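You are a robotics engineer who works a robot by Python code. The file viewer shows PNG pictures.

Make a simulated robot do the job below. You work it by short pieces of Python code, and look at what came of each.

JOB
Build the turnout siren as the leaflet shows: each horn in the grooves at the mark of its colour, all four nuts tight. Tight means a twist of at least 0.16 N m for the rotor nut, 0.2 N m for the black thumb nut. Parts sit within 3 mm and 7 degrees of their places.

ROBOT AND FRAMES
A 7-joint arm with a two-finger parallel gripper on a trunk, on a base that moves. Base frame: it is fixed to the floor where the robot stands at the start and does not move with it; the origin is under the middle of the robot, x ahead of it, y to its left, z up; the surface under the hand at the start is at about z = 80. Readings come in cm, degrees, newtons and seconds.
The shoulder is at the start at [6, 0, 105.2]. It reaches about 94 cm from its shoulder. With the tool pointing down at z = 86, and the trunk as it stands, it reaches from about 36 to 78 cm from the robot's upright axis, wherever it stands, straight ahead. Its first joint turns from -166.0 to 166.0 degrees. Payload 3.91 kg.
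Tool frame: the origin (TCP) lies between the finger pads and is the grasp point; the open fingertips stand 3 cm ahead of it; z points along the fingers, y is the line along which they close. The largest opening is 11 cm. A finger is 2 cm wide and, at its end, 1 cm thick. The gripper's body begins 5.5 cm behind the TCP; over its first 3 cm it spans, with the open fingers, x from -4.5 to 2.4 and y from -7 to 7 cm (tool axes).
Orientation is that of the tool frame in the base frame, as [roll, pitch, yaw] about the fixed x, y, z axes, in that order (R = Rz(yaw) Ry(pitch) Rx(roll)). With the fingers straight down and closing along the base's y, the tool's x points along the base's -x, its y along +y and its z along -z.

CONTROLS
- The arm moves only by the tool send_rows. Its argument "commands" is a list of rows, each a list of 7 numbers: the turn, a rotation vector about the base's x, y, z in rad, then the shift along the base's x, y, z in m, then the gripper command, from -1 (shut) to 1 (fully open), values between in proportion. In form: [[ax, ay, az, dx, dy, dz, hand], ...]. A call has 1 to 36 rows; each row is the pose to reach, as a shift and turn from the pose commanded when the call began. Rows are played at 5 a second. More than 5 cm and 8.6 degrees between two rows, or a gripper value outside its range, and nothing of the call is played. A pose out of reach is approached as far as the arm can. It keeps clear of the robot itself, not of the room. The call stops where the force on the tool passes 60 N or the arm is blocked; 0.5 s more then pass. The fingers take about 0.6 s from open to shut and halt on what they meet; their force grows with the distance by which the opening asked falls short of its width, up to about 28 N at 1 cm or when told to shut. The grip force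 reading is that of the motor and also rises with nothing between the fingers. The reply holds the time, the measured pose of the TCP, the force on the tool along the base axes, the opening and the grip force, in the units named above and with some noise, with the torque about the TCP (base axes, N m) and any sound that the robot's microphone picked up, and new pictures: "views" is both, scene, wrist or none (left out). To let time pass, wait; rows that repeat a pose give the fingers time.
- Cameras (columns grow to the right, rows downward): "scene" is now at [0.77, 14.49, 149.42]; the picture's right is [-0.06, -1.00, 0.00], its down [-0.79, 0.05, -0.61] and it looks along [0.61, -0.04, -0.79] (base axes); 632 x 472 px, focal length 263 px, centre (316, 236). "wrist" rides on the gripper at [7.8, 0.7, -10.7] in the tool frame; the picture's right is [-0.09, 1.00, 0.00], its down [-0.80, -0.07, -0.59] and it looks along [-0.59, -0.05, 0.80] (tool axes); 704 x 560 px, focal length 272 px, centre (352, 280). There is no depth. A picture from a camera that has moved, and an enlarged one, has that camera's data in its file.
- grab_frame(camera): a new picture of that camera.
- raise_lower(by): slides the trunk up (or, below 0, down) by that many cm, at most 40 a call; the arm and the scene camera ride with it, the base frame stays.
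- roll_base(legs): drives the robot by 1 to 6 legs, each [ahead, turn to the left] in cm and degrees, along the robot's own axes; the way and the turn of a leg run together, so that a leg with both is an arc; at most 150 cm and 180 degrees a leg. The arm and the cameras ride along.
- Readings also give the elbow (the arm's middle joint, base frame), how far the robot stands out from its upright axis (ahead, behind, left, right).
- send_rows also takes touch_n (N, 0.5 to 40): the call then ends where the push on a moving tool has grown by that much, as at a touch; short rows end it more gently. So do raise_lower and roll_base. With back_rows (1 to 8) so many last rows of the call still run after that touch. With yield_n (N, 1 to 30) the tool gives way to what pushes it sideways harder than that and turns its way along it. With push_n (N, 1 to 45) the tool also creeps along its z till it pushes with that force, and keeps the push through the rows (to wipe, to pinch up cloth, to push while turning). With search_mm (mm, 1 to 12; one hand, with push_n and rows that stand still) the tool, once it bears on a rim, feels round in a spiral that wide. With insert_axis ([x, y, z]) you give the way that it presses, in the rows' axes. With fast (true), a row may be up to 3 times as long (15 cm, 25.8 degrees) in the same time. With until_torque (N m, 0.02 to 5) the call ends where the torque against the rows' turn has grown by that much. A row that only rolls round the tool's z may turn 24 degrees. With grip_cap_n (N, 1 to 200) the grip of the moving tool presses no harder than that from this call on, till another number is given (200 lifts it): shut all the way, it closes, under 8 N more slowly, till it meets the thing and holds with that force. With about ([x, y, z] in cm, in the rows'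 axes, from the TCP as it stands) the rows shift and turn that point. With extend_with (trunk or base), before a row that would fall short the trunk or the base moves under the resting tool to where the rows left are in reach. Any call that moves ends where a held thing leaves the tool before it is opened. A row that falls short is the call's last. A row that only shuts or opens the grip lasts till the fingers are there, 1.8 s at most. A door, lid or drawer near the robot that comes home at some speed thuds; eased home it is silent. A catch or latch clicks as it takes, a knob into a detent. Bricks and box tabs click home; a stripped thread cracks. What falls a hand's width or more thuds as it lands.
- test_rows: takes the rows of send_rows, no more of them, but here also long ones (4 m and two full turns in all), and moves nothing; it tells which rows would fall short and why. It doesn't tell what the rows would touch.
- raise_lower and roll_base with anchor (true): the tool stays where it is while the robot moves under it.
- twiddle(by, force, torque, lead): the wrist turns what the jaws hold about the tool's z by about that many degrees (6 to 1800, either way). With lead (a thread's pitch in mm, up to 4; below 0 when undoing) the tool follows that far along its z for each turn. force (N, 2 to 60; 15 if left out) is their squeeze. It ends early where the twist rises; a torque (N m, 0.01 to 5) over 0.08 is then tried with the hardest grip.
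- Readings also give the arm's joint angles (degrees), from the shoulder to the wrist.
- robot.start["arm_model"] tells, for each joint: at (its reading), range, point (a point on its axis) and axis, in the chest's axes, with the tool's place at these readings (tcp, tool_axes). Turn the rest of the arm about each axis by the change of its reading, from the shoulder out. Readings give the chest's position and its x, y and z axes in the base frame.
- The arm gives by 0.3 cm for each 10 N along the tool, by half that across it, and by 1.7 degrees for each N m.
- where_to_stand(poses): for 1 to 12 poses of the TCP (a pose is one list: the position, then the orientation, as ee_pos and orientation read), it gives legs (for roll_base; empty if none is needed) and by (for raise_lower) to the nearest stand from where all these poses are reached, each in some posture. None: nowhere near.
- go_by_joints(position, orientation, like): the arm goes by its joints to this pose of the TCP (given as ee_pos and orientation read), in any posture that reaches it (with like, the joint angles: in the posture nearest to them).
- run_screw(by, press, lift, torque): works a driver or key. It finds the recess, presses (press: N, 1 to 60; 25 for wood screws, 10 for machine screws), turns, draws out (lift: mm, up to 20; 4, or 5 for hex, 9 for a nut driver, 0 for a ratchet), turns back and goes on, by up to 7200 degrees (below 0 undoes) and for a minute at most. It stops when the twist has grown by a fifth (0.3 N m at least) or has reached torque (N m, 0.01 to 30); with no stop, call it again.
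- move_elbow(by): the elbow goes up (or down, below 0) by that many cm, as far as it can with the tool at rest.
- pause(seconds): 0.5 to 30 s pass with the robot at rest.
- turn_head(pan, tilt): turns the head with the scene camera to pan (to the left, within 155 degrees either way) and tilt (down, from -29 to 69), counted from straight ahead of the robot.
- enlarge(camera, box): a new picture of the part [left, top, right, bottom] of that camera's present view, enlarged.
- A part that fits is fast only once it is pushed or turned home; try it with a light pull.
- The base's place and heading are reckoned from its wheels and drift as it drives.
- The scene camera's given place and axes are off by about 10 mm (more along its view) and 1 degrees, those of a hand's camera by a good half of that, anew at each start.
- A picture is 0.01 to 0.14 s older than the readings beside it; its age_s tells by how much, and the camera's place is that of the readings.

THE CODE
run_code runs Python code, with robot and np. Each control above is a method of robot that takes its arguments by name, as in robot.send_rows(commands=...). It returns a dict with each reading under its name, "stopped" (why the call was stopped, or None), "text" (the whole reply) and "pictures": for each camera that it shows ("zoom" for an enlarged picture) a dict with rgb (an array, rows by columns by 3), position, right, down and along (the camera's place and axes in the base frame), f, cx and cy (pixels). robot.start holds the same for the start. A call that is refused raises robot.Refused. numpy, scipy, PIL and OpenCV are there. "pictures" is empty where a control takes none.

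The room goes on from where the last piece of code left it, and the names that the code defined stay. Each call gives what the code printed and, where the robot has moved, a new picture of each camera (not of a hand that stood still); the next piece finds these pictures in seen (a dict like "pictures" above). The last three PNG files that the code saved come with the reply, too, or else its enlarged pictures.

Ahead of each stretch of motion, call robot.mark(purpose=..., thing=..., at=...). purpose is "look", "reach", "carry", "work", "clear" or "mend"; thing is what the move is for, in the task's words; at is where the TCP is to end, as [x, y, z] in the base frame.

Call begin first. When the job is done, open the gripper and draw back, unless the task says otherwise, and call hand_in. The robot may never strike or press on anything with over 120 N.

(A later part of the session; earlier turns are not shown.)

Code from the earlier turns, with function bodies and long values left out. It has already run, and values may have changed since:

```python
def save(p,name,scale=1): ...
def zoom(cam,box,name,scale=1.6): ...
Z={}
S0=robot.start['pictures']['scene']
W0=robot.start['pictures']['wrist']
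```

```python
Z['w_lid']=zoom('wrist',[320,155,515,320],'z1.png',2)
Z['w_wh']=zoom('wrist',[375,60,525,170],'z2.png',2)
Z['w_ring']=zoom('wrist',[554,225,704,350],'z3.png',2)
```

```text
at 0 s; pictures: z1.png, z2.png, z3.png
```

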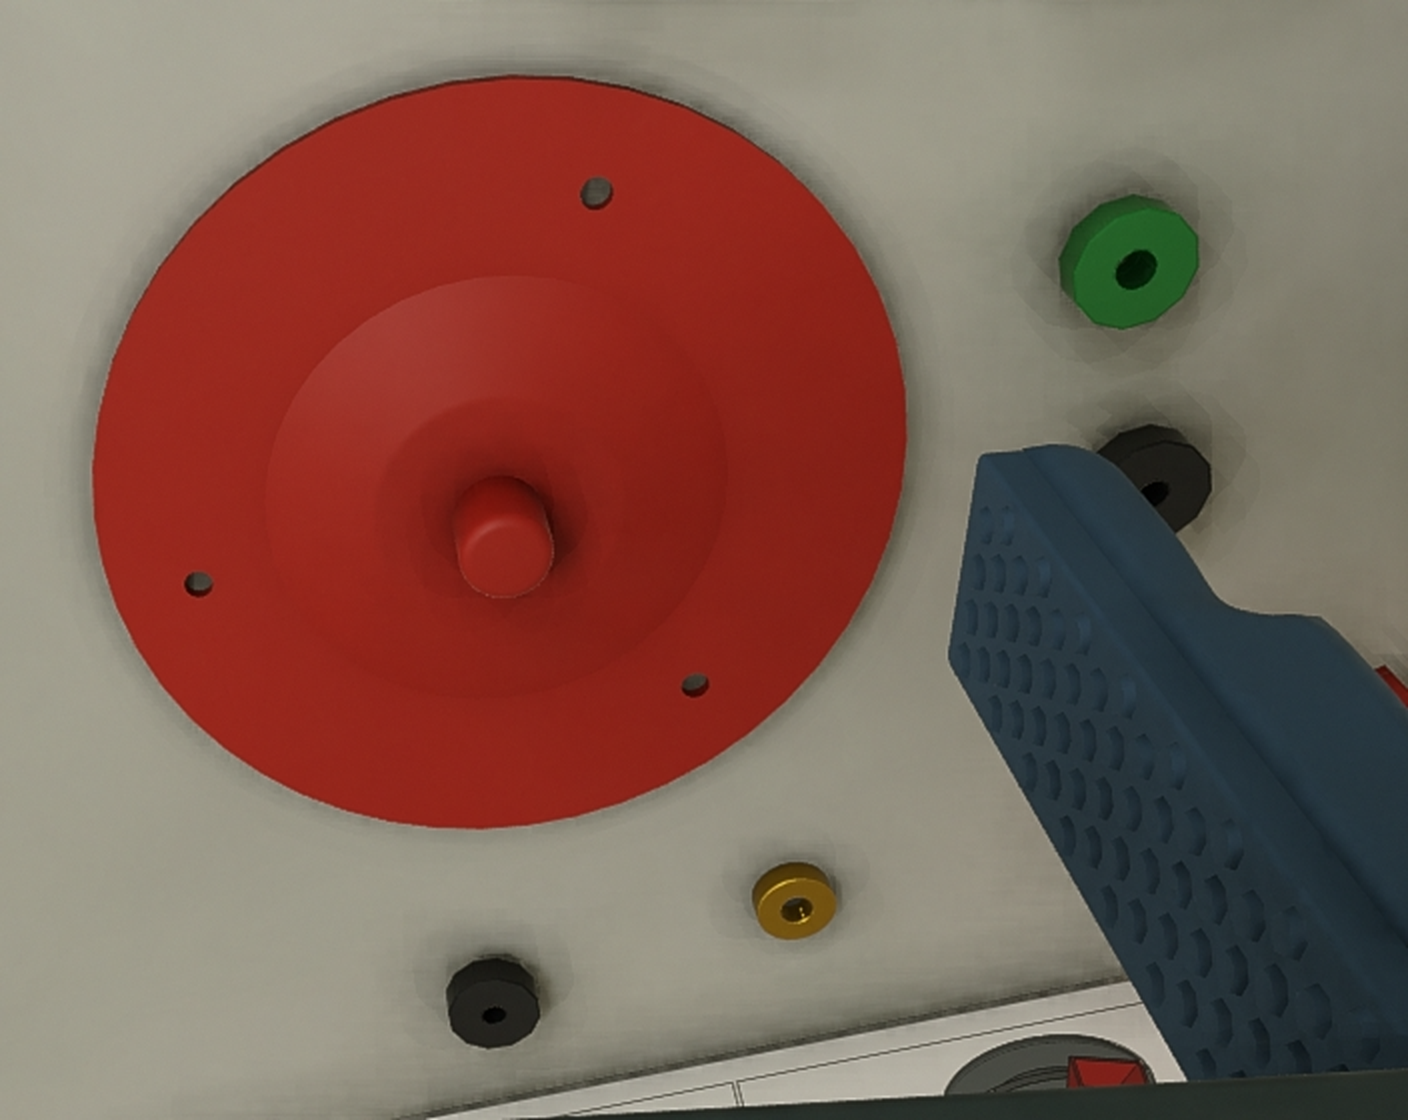

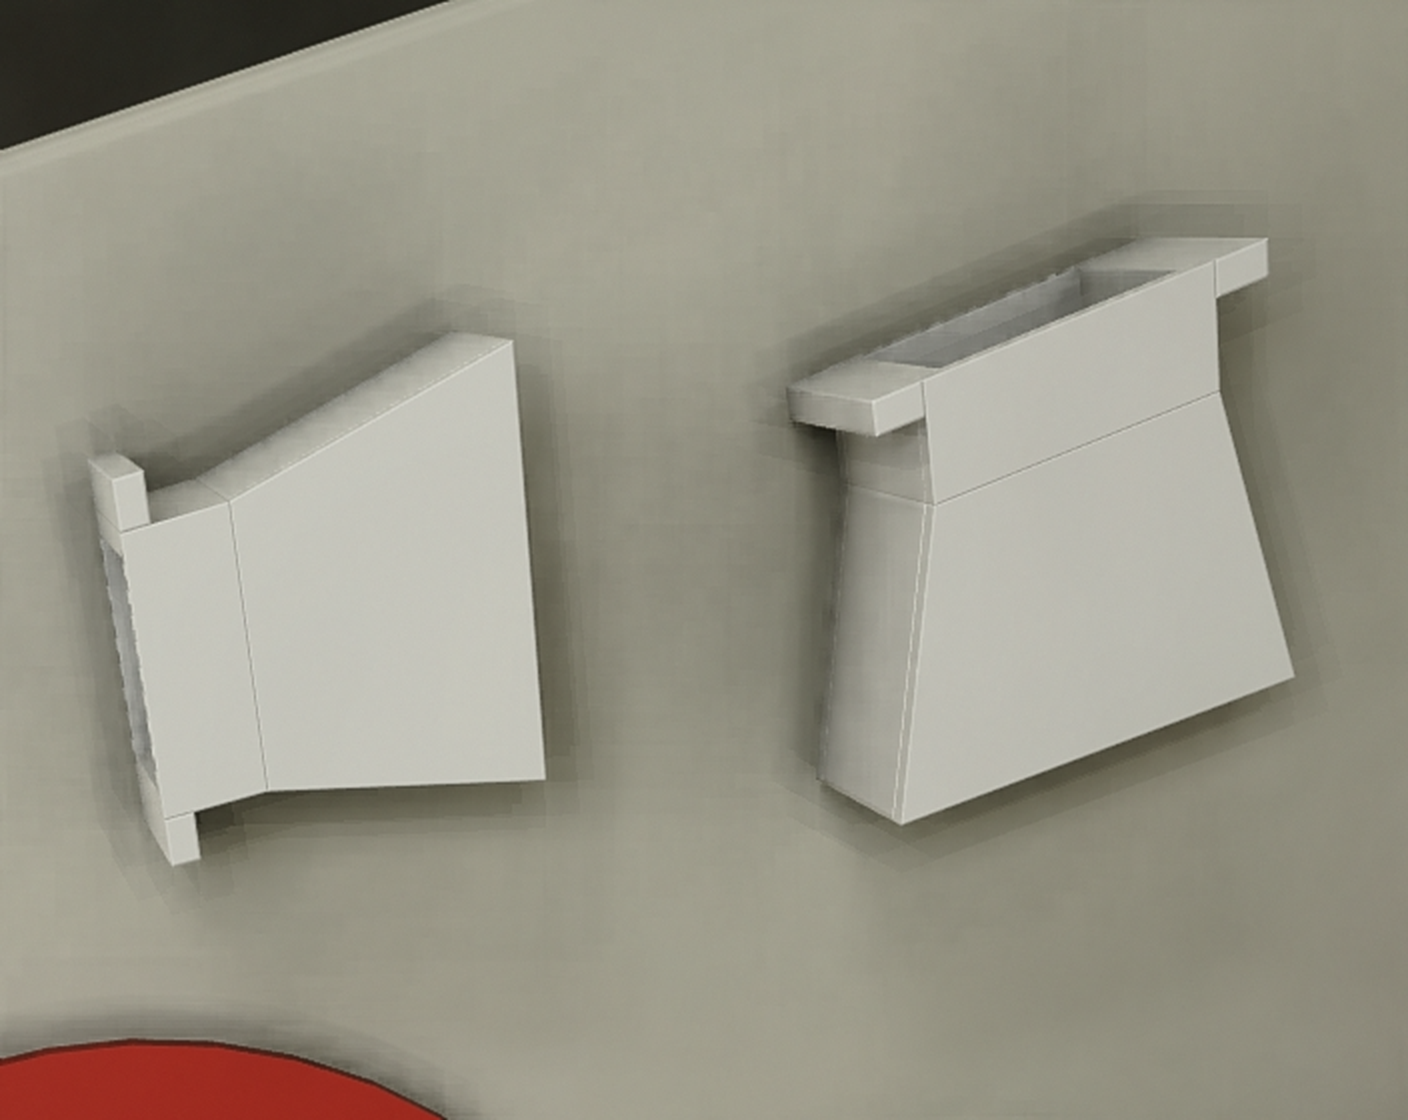

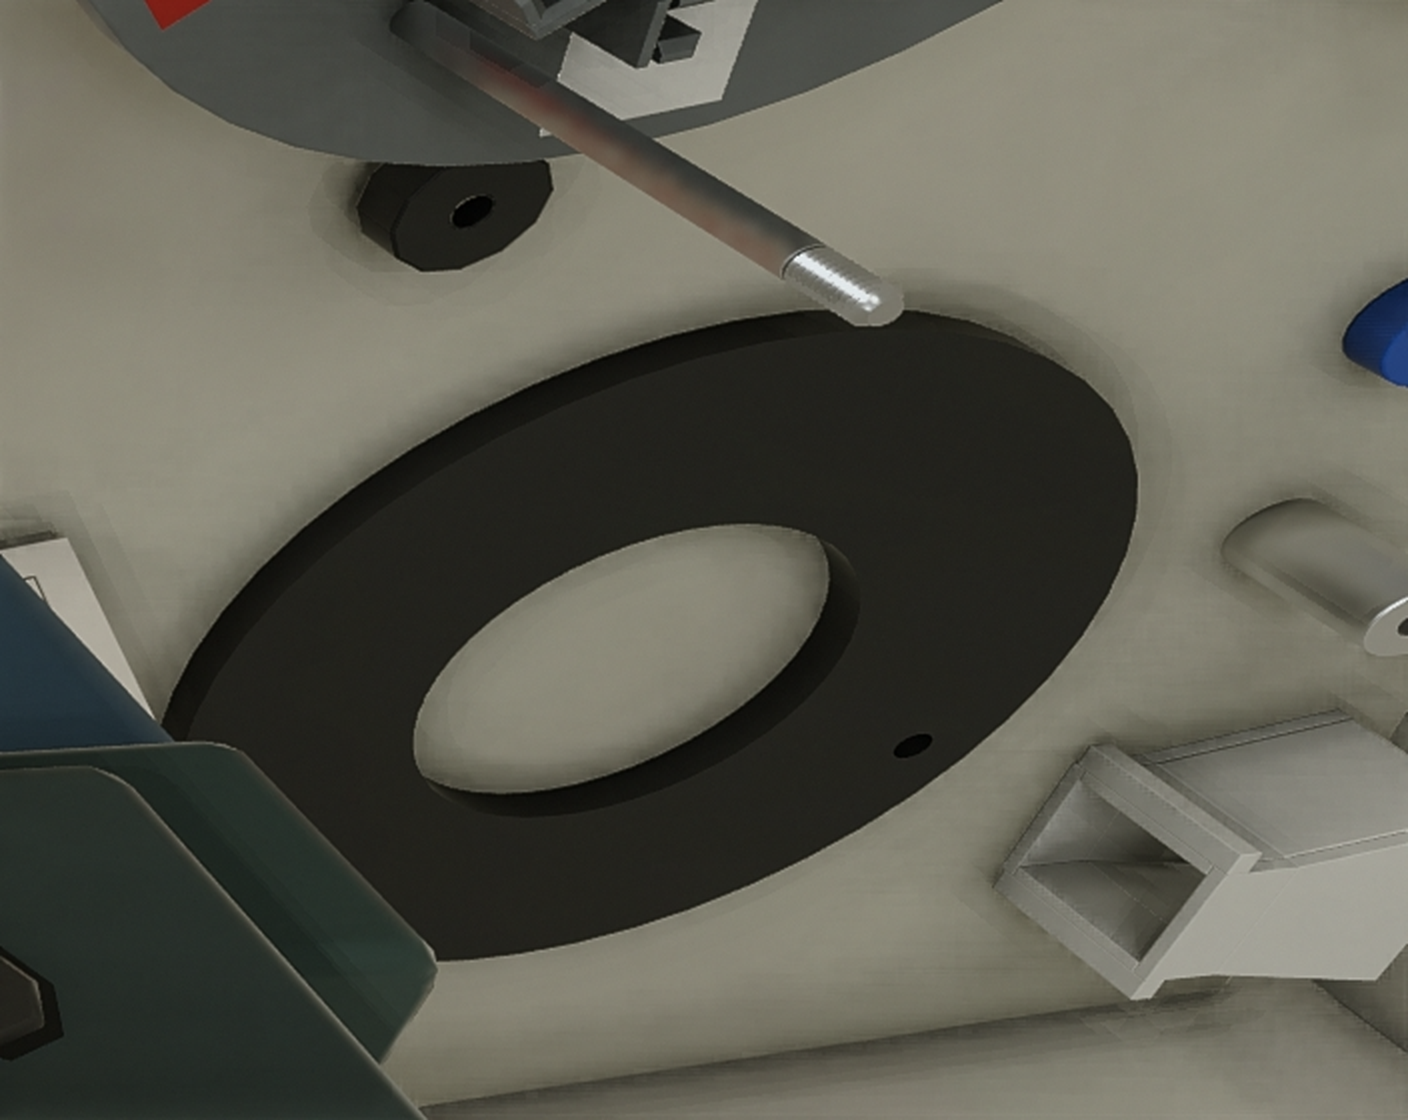

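```python
from scipy.spatial.transform import Rotation as Rot
from scipy.optimize import least_squares
import cv2
np.set_printoptions(precision=2,suppress=True,linewidth=160)
def ray(p,u,v,s=2):
    u/=s; v/=s
    d=p['along']+p['right']*(u-p['cx'])/p['f']+p['down']*(v-p['cy'])/p['f']
    return np.array(p['position'],float),d/np.linalg.norm(d)
def onz(p,u,v,z,s=2):
    o,d=ray(p,u,v,s); return o+d*(z-o[2])/d[2]
def tri(*rs):
    A=np.zeros((3,3));b=np.zeros(3)
    for o,d in rs:
        M=np.eye(3)-np.outer(d,d);A+=M;b+=M@o
    x=np.linalg.solve(A,b)
    return x,[round(float(np.linalg.norm(np.cross(x-o,d))),2) for o,d in rs]
def proj(p,X,s=1):
    X=np.asarray(X,float)-p['position']
    z=X@p['along']
    return np.stack([(X@p['right'])/z*p['f']+p['cx'],(X@p['down'])/z*p['f']+p['cy']],-1)*s
obs={
'gold':[('s_mid',586,156),('w_lid',797,909)],
'green':[('s_mid',461,528),('w_lid',1136,269)],
'blk1':[('s_mid',803,85),('w_lid',493,1014)],
'blk2':[('s_mid',409,404),('w_lid',1155,492)],
'lidh1':[('s_mid',689,303),('w_lid',695,685)],
'lidh2':[('s_mid',1056,369),('w_lid',198,584)],
'lidh3':[('s_mid',817,584),('w_lid',596,193)],
'knob':[('s_mid',863,361),('w_lid',505,553)],
'shaft_top':[('s_base',579,427),('w_base',1305,677)],
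'shaft_bot':[('s_base',614,557),('w_base',1066,603)],
'rodA_top':[('s_base',738,519),('w_base',1379,401)],
'rodB_top':[('s_base',675,157),('w_base',1093,1060)],
'redN1':[('s_base',603,841),('w_base',1306,98)],
'redN2':[('s_base',702,821),('w_base',1154,140)],
'redN3':[('s_base',690,744),('w_base',1107,288)],
'redN4':[('s_base',594,763),('w_base',1252,249)],
'wh1':[('s_base',914,668),('w_base',766,425)],
'wh2':[('s_base',945,597),('w_base',682,546)],
'wh3':[('s_base',861,577),('w_base',778,577)],
'wh4':[('s_base',825,648),('w_base',866,459)],
'ringh1':[('s_left',552,318),('w_ring',912,745)],
'blk3':[('s_left',1102,684),('w_ring',472,211)],
'w1a':[('s_mid',435,719),('w_wh',1294,677)],
'w1b':[('s_mid',588,676),('w_wh',903,824)],
'w2a':[('s_mid',750,692),('w_wh',545,779)],
'w2b':[('s_mid',795,827),('w_wh',513,341)],
}
for k,o in obs.items():
    print(k,*tri(*[ray(Z[n],u,v) for n,u,v in o]))
im=Z['s_left']['rgb'].astype(float); save(np.clip(im*5,0,255).astype(np.uint8),'z1.png',2)
im=Z['w_ring']['rgb'].astype(float); save(np.clip(im*5,0,255).astype(np.uint8),'z2.png',1.5)
```

```text
gold [76.33  7.32 76.63] [0.09, 0.09]
green [56.43 13.17 78.31] [0.0, 0.0]
blk1 [80.4  -1.96 76.09] [0.02, 0.02]
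blk2 [62.31 14.78 78.2 ] [0.02, 0.02]
lidh1 [68.33  3.94 76.27] [0.04, 0.04]
lidh2 [64.11 -9.6  76.13] [0.26, 0.26]
lidh3 [54.08  0.87 77.04] [0.17, 0.17]
knob [62.12 -1.61 79.41] [0.16, 0.16]
shaft_top [52.91 30.7  89.93] [0.17, 0.17]
shaft_bot [53.06 30.87 83.84] [0.15, 0.15]
rodA_top [46.8  25.5  92.94] [0.1, 0.1]
rodB_top [60.51 28.08 92.76] [0.17, 0.17]
redN1 [42.99 30.29 84.  ] [0.09, 0.09]
redN2 [43.47 27.64 83.97] [0.07, 0.07]
redN3 [46.15 28.17 83.88] [0.11, 0.11]
redN4 [45.64 30.79 83.97] [0.13, 0.13]
wh1 [48.37 21.93 83.83] [0.06, 0.06]
wh2 [50.96 21.09 83.71] [0.07, 0.07]
wh3 [51.83 23.57 83.82] [0.12, 0.12]
wh4 [49.28 24.52 83.83] [0.1, 0.1]
ringh1 [84.26 53.38 77.8 ] [0.39, 0.39]
blk3 [67.95 35.91 78.51] [0.2, 0.2]
w1a [46.78 14.4  80.97] [0.01, 0.01]
w1b [48.25  9.43 80.75] [0.04, 0.04]
w2a [47.24  4.3  80.8 ] [0.09, 0.09]
w2b [42.05  3.47 80.95] [0.16, 0.16]
at 0 s; pictures: z1.png, z2.png
```

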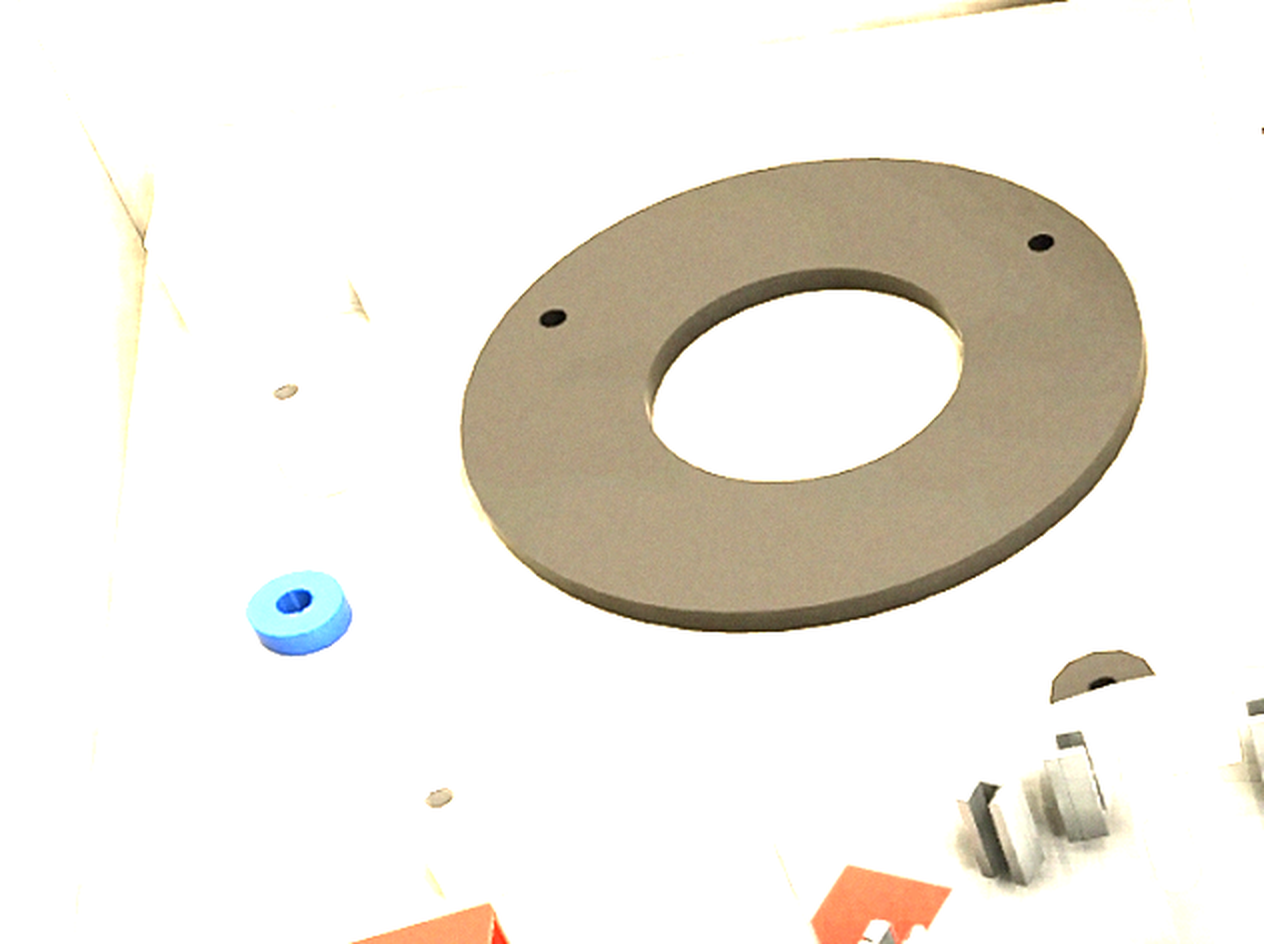

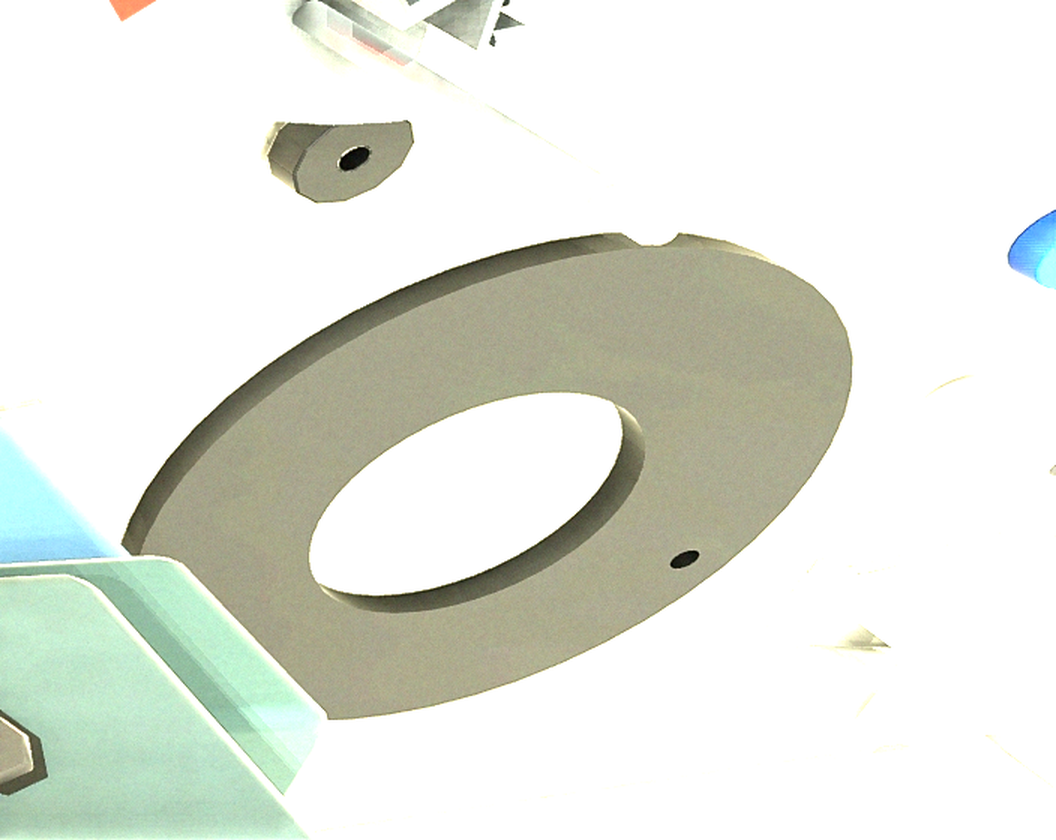

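```python
Z['s_fing']=zoom('scene',[350,125,440,200],'z1.png',2)
Z['w_fing']=zoom('wrist',[195,190,545,345],'z2.png',2)
Z['s_floor']=zoom('scene',[140,255,500,472],'z3.png',2)
```

```text
at 0 s; pictures: z1.png, z2.png, z3.png
```

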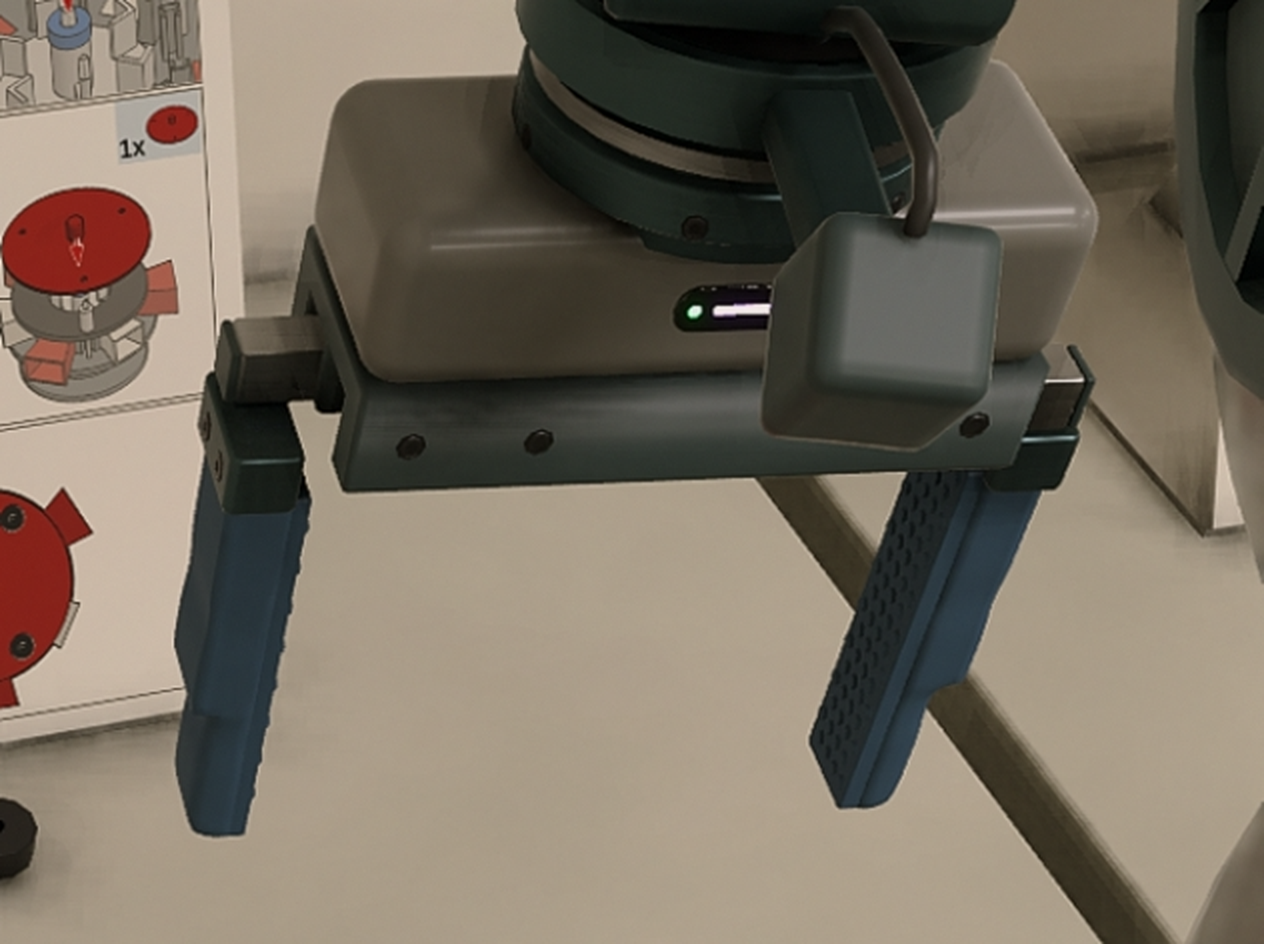

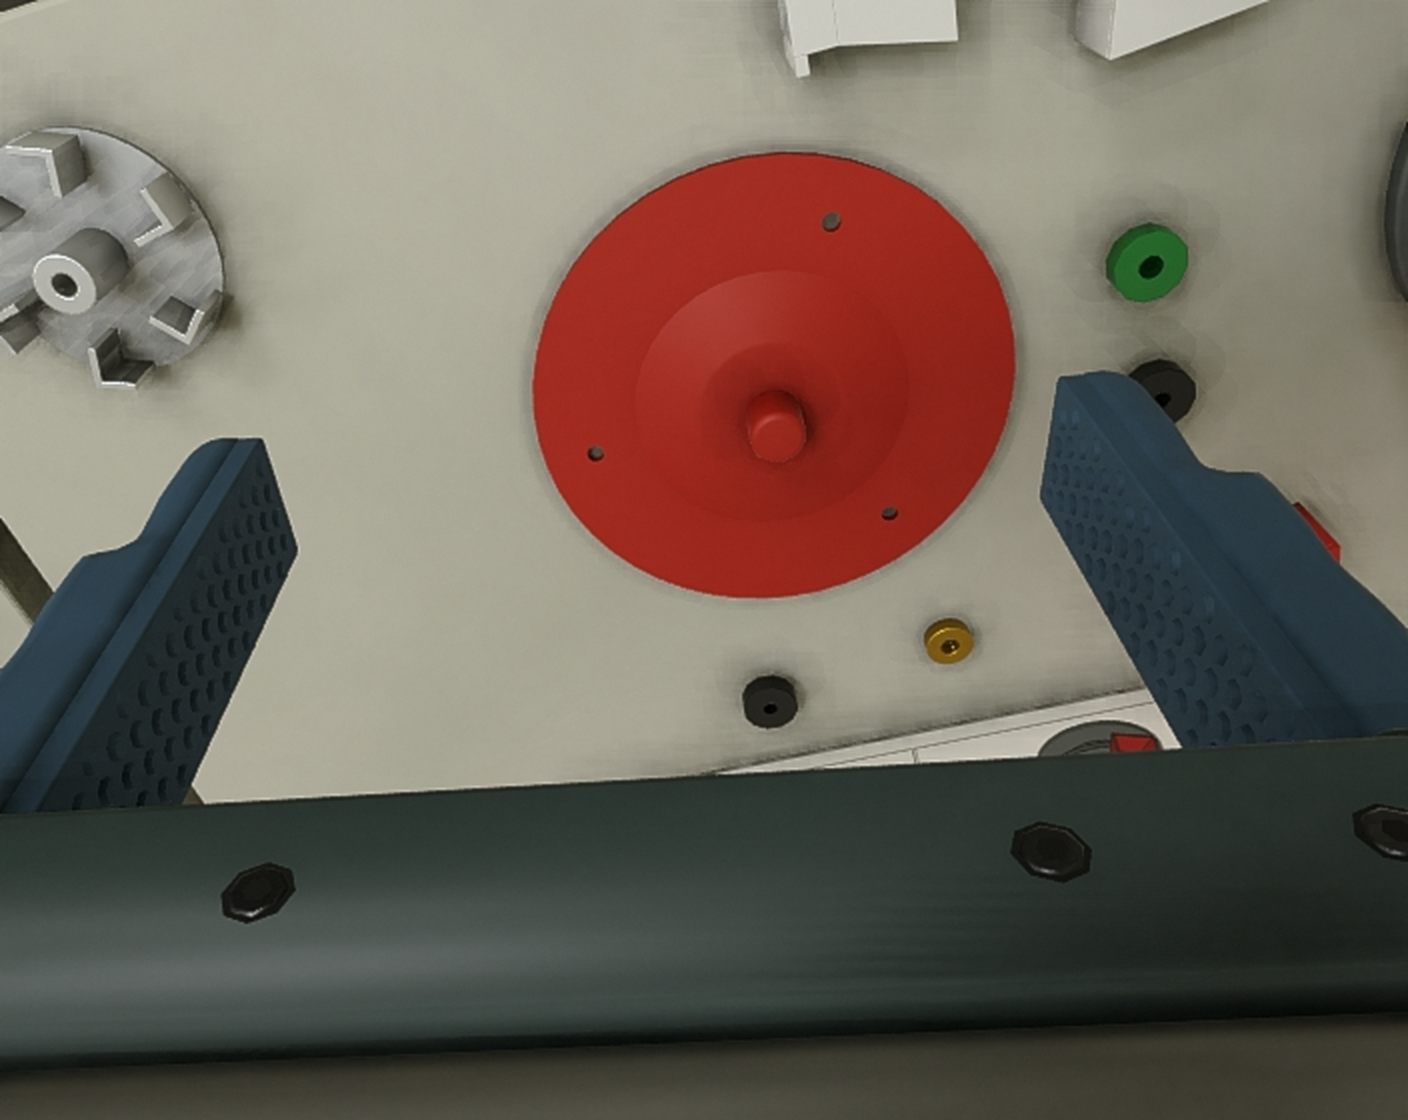

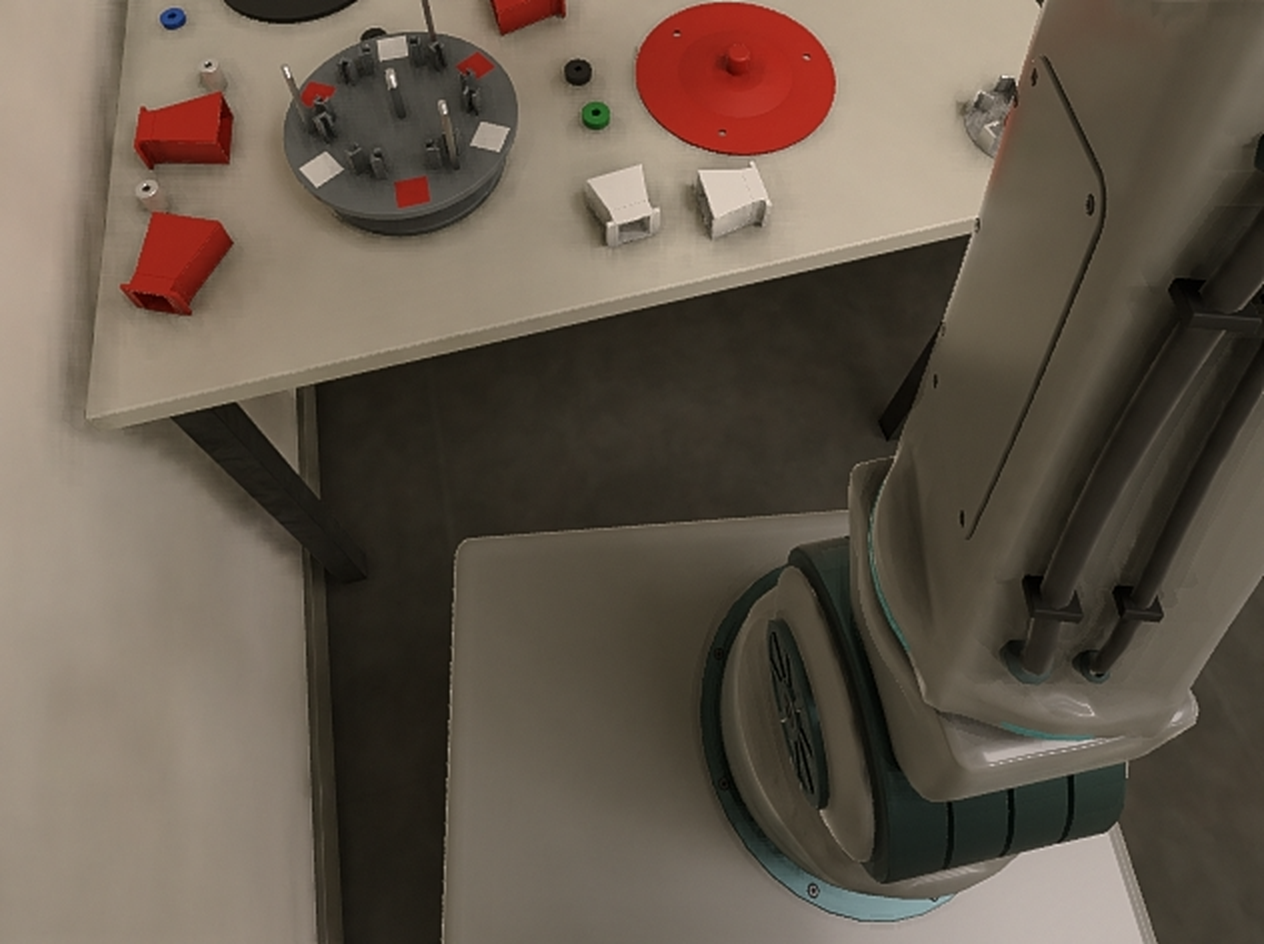

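```python
src=r'''
import numpy as np, cv2
from scipy.spatial.transform import Rotation as Rot
from scipy.optimize import least_squares
def camR(p):
    R=np.stack([p['right'],p['down'],p['along']],1); U,_,V=np.linalg.svd(R); return U@V
def corr(p,c):
    R=camR(p); q=dict(p)
    q['position']=np.array(p['position'],float)+R@c[:3]
    R2=R@Rot.from_rotvec(np.radians(c[3:6])).as_matrix()
    q['right'],q['down'],q['along']=R2.T
    return q
def toolR(o): return Rot.from_euler('xyz',o,degrees=True).as_matrix()
'''
exec(src)
Z['W0']=W0; Z['S0']=S0
T0=(np.array(robot.start['ee_pos']),toolR(robot.start['orientation']))
print('cam in tool',T0[1].T@(W0['position']-T0[0]),'\n',np.round(T0[1].T@camR(W0),4).tolist())
keys=list(obs)
X0=np.array([tri(*[ray(Z[n],u,v) for n,u,v in obs[k]])[0] for k in keys])
def res(x,verbose=False):
    cs,cw=x[:6],x[6:12]; w,a,b,c,d,zt=x[12:18]; X=dict(zip(keys,x[18:].reshape(-1,3)))
    C={n:corr(Z[n],cs if n[0] in 'sS' else cw) for n in Z}
    r=[]
    def add(n,P,u,v,sig=1.5,s=2):
        e=(proj(C[n],P,s)-[u,v]); r.extend(e/sig)
        if verbose: print(n,e)
    for k in keys:
        for n,u,v in obs[k]: add(n,X[k],u,v,2.0 if ('top' in k or 'bot' in k or k in('knob','blk3')) else 1.0)
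    t=lambda *p:T0[0]+T0[1]@np.array(p)
    add('s_fing',t(w,-5.5,zt),840,807,3);add('s_fing',t(-w,-5.5,zt),810,742,3);add('s_fing',t(w,5.5,zt),244,833,3)
    add('s_fing',t(a,c,d),411,446,3);add('s_fing',t(a,b,d),538,441,3);add('s_fing',t(a,-c,d),974,424,3)
    add('w_fing',t(w,-5.5,zt),261,438,2);add('w_fing',t(-w,-5.5,zt),297,549,2);add('w_fing',t(w,5.5,zt),1059,378,2);add('w_fing',t(-w,5.5,zt),1041,497,2)
    add('w_fing',t(a,-b,d),258,892,3);add('w_fing',t(a,b,d),1051,851,3);add('W0',t(a,-c,d),182.5,353.5,1.5,1);add('W0',t(a,c,d),542.5,335.5,1.5,1)
    r.append((zt-3)/0.1)
    def same(ks,sig=0.03):
        z=np.array([X[k][2] for k in ks]); r.extend((z-z.mean())/sig)
    same(['blk1','blk2','blk3']);same(['lidh1','lidh2','lidh3']);same(['rodA_top','rodB_top'])
    same(['redN1','redN2','redN3','redN4','wh1','wh2','wh3','wh4']);same(['w1a','w1b','w2a','w2b'])
    r.extend((X['shaft_top']-X['shaft_bot'])[:2]/0.1)
    r.extend(cs[:3]/[.7,.7,1.2]);r.extend(cs[3:]/0.8);r.extend(cw[:3]/[.4,.4,.7]);r.extend(cw[3:]/0.5)
    return np.array(r)
x0=np.r_[np.zeros(12),0.9,1.5,2.5,4.5,-5,3,X0.ravel()]
s=least_squares(res,x0); x=s.x
print('cost',s.cost,'cs',x[:6],'cw',x[6:12],'geo',x[12:18])
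cov=np.linalg.inv(s.jac.T@s.jac); print('sd',np.sqrt(np.diag(cov))[:21])
for k,P in zip(keys,x[18:].reshape(-1,3)): print(k,P)
CS,CW=x[:6].copy(),x[6:12].copy()
```

```text
cam in tool [  7.64   1.   -10.71] 
 [[-0.0883, -0.8011, -0.592], [0.9961, -0.0687, -0.0555], [0.0038, -0.5946, 0.804]]
cost 19.523310699270667 cs [ 1.17 -0.83  1.92  0.15  0.72  0.25] cw [-0.58  0.12  0.01  0.19 -0.15 -0.25] geo [ 0.93  2.21  2.5   4.55 -6.21  3.  ]
sd [0.17 0.21 0.27 0.19 0.14 0.11 0.03 0.08 0.09 0.2  0.11 0.11 0.02 0.07 0.03 0.04 0.11 0.1  0.26 0.11 0.28]
gold [72.47  5.27 81.2 ]
green [54.96 10.9  81.71]
blk1 [75.18 -3.13 81.73]
blk2 [60.32 12.33 81.74]
lidh1 [65.35  2.22 80.66]
lidh2 [ 61.41 -10.14  80.66]
lidh3 [52.7  -0.55 80.66]
knob [59.75 -2.84 83.44]
shaft_top [51.99 27.53 92.06]
shaft_bot [52.05 27.57 86.47]
rodA_top [46.29 22.72 94.84]
rodB_top [59.01 24.96 94.83]
redN1 [42.7  27.2  86.43]
redN2 [43.14 24.69 86.43]
redN3 [45.64 25.15 86.42]
redN4 [45.18 27.64 86.44]
wh1 [47.67 19.26 86.44]
wh2 [50.06 18.41 86.43]
wh3 [50.9  20.77 86.46]
wh4 [48.54 21.68 86.44]
ringh1 [80.86 48.15 81.1 ]
blk3 [65.76 32.04 81.73]
w1a [46.15 12.19 83.81]
w1b [47.47  7.5  83.78]
w2a [46.52  2.73 83.8 ]
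w2b [41.71  1.94 83.78]
at 0 s; pictures: none, as the robot has not moved
```

```python
C={n:corr(Z[n],CS if n[0] in 'sS' else CW) for n in Z}
zt=80.4
def P(n,u,v,z,s=2): return onz(C[n],u,v,z,s)
print('table corner FL',P('s_floor',88,417,zt),'front edge',P('s_floor',976,219,zt),'BL',P('s_left',150,248,zt),'back',P('s_left',1060,3,zt))
print('leg foot',P('s_floor',367,577,0),P('s_floor',335,585,0),'leg R',P('s_floor',888,440,0))
for z in (89,80,70,40): print('platform',z,P('s_floor',456,540,z),P('s_floor',846,511,z),P('s_floor',442,940,z),P('s_floor',1150,930,z))
print('blue',P('s_left',294,601,81.2))
print('sp1',P('s_left',286,391,83.2),'sp2',P('s_left2',570,103,83.2),'sp3',P('s_left2',382,481,83.2))
print('sp1 bot',P('s_left',325,471,80.4),'sp2 bot',P('s_left2',603,161,80.4))
print('ring h',P('s_left',552,318,81.1),P('s_left',1041,243,81.1))
def fitcirc(pts):
    pts=np.array(pts)[:,:2];A=np.c_[2*pts,np.ones(len(pts))];b=(pts**2).sum(1);c=np.linalg.lstsq(A,b,rcond=None)[0];return c[:2],np.sqrt(c[2]+c[0]**2+c[1]**2)
print('ring outer',fitcirc([P('s_left',u,v,81.1) for u,v in [(461,425),(860,157),(1143,335),(740,612),(600,232),(1070,220)]]))
print('ring inner',fitcirc([P('s_left',u,v,81.1) for u,v in [(646,400),(830,267),(964,350),(775,481)]]))
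zh=83.8
for nm,n,pts in [('W3','s_left',[(175,127),(147,243),(363,114),(343,221)]),('R1','s_mid',[(150,132),(184,245),(337,106),(372,190)]),('R2','s_left2',[(610,184),(599,337),(364,232),(345,354)]),('R3','s_left2',[(402,552),(607,582),(300,783),(468,811)]),('W1','s_mid',[(435,719),(588,676),(493,851),(640,808)]),('W2','s_mid',[(750,692),(795,827),(906,667),(956,789)])]:
    q=[P(n,u,v,zh) for u,v in pts]; m=(q[0]+q[1])/2; f=(q[2]+q[3])/2
    print(nm,'mouth',m,np.linalg.norm(q[0]-q[1]).round(2),'flange',f,np.linalg.norm(q[2]-q[3]).round(2),'len',np.linalg.norm(m-f).round(2),'dir',np.degrees(np.arctan2(*(m-f)[1::-1])).round(1))
print('rotor hub',P('w_rotor',604,661,83.7),'bot',P('w_rotor',697,584,80.7))
print('rodC',P('s_base',257,408,94.83), 'rod feet',P('s_base',339,610,86.44),P('s_base',780,718,86.44))
print('leaflet bottom',P('s_base',676,158,zt),P('s_fing',185,710,zt))
print('plate',fitcirc([P('s_base',u,v,86.44) for u,v in [(253,615),(660,302),(970,530),(560,858),(400,380),(850,750)]]))
print('lid',fitcirc([P('s_mid',u,v,80.66) for u,v in [(573,405),(835,214),(1139,430),(880,645)]]))
```

```text
table corner FL [29.84 50.12 80.4 ] front edge [ 42.12 -21.12  80.4 ] BL [85.31 60.06 80.4 ] back [94.69 36.11 80.4 ]
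leg foot [35.05 46.6   0.  ] [34.31 51.14  0.  ] leg R [ 49.33 -34.69   0.  ]
platform 89 [17.21 21.45 89.  ] [17.18 -2.3  89.  ] [-0.77 21.5  89.  ] [ -2.92 -12.69  89.  ]
platform 80 [19.44 22.7  80.  ] [19.4  -4.65 80.  ] [-1.27 22.75 80.  ] [ -3.75 -16.61  80.  ]
platform 70 [21.91 24.08 70.  ] [21.87 -7.26 70.  ] [-1.83 24.15 70.  ] [ -4.66 -20.97  70.  ]
platform 40 [29.32 28.25 40.  ] [ 29.27 -15.09  40.  ] [-3.49 28.33 40.  ] [ -7.41 -34.04  40.  ]
blue [70.51 52.64 81.2 ]
sp1 [76.06 53.33 83.2 ] sp2 [61.85 46.72 83.2 ] sp3 [48.2  49.12 83.2 ]
sp1 bot [76.06 53.35 80.4 ] sp2 bot [61.88 46.66 80.4 ]
ring h [80.88 48.16 81.1 ] [83.1  35.38 81.1 ]
ring outer (array([78.26, 41.12]), np.float64(8.78902118619229))
ring inner (array([78.32, 41.08]), np.float64(4.141649187690715))
W3 mouth [83.77 58.06 83.8 ] 4.79 flange [84.17 53.13 83.8 ] 4.47 len 4.94 dir 94.6
R1 mouth [69.14 20.35 83.8 ] 5.83 flange [70.73 13.75 83.8 ] 4.49 len 6.8 dir 103.5
R2 mouth [55.16 44.23 83.8 ] 5.73 flange [54.42 51.12 83.8 ] 4.47 len 6.93 dir -83.9
R3 mouth [44.77 44.9  83.8 ] 5.78 flange [38.09 46.47 83.8 ] 4.52 len 6.86 dir -13.2
W1 mouth [46.78  9.83 83.8 ] 4.84 flange [42.07  8.57 83.8 ] 4.5 len 4.87 dir 15.0
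W2 mouth [44.1   2.34 83.8 ] 4.84 flange [44.87 -2.51 83.8 ] 4.48 len 4.91 dir 99.1
rotor hub [ 51.64 -27.71  83.7 ] bot [ 51.66 -27.74  80.7 ]
rodC [50.72 34.89 94.83] rod feet [50.71 34.96 86.44] [46.28 22.8  86.44]
leaflet bottom [74.25 28.11 80.4 ] [ 81.46 -10.16  80.4 ]
plate (array([52.04, 27.59]), np.float64(9.74874098459061))
lid (array([59.78, -2.86]), np.float64(9.649763320879185))
at 0 s; pictures: none, as the robot has not moved
```

```python
Z['w_top']=zoom('wrist',[260,0,600,110],'z1.png',2)
Z['w_cor']=zoom('wrist',[604,280,704,420],'z2.png',2)
Z['s_cor']=zoom('scene',[70,0,260,200],'z3.png',2)
```

```text
at 0 s; pictures: z1.png, z2.png, z3.png
```

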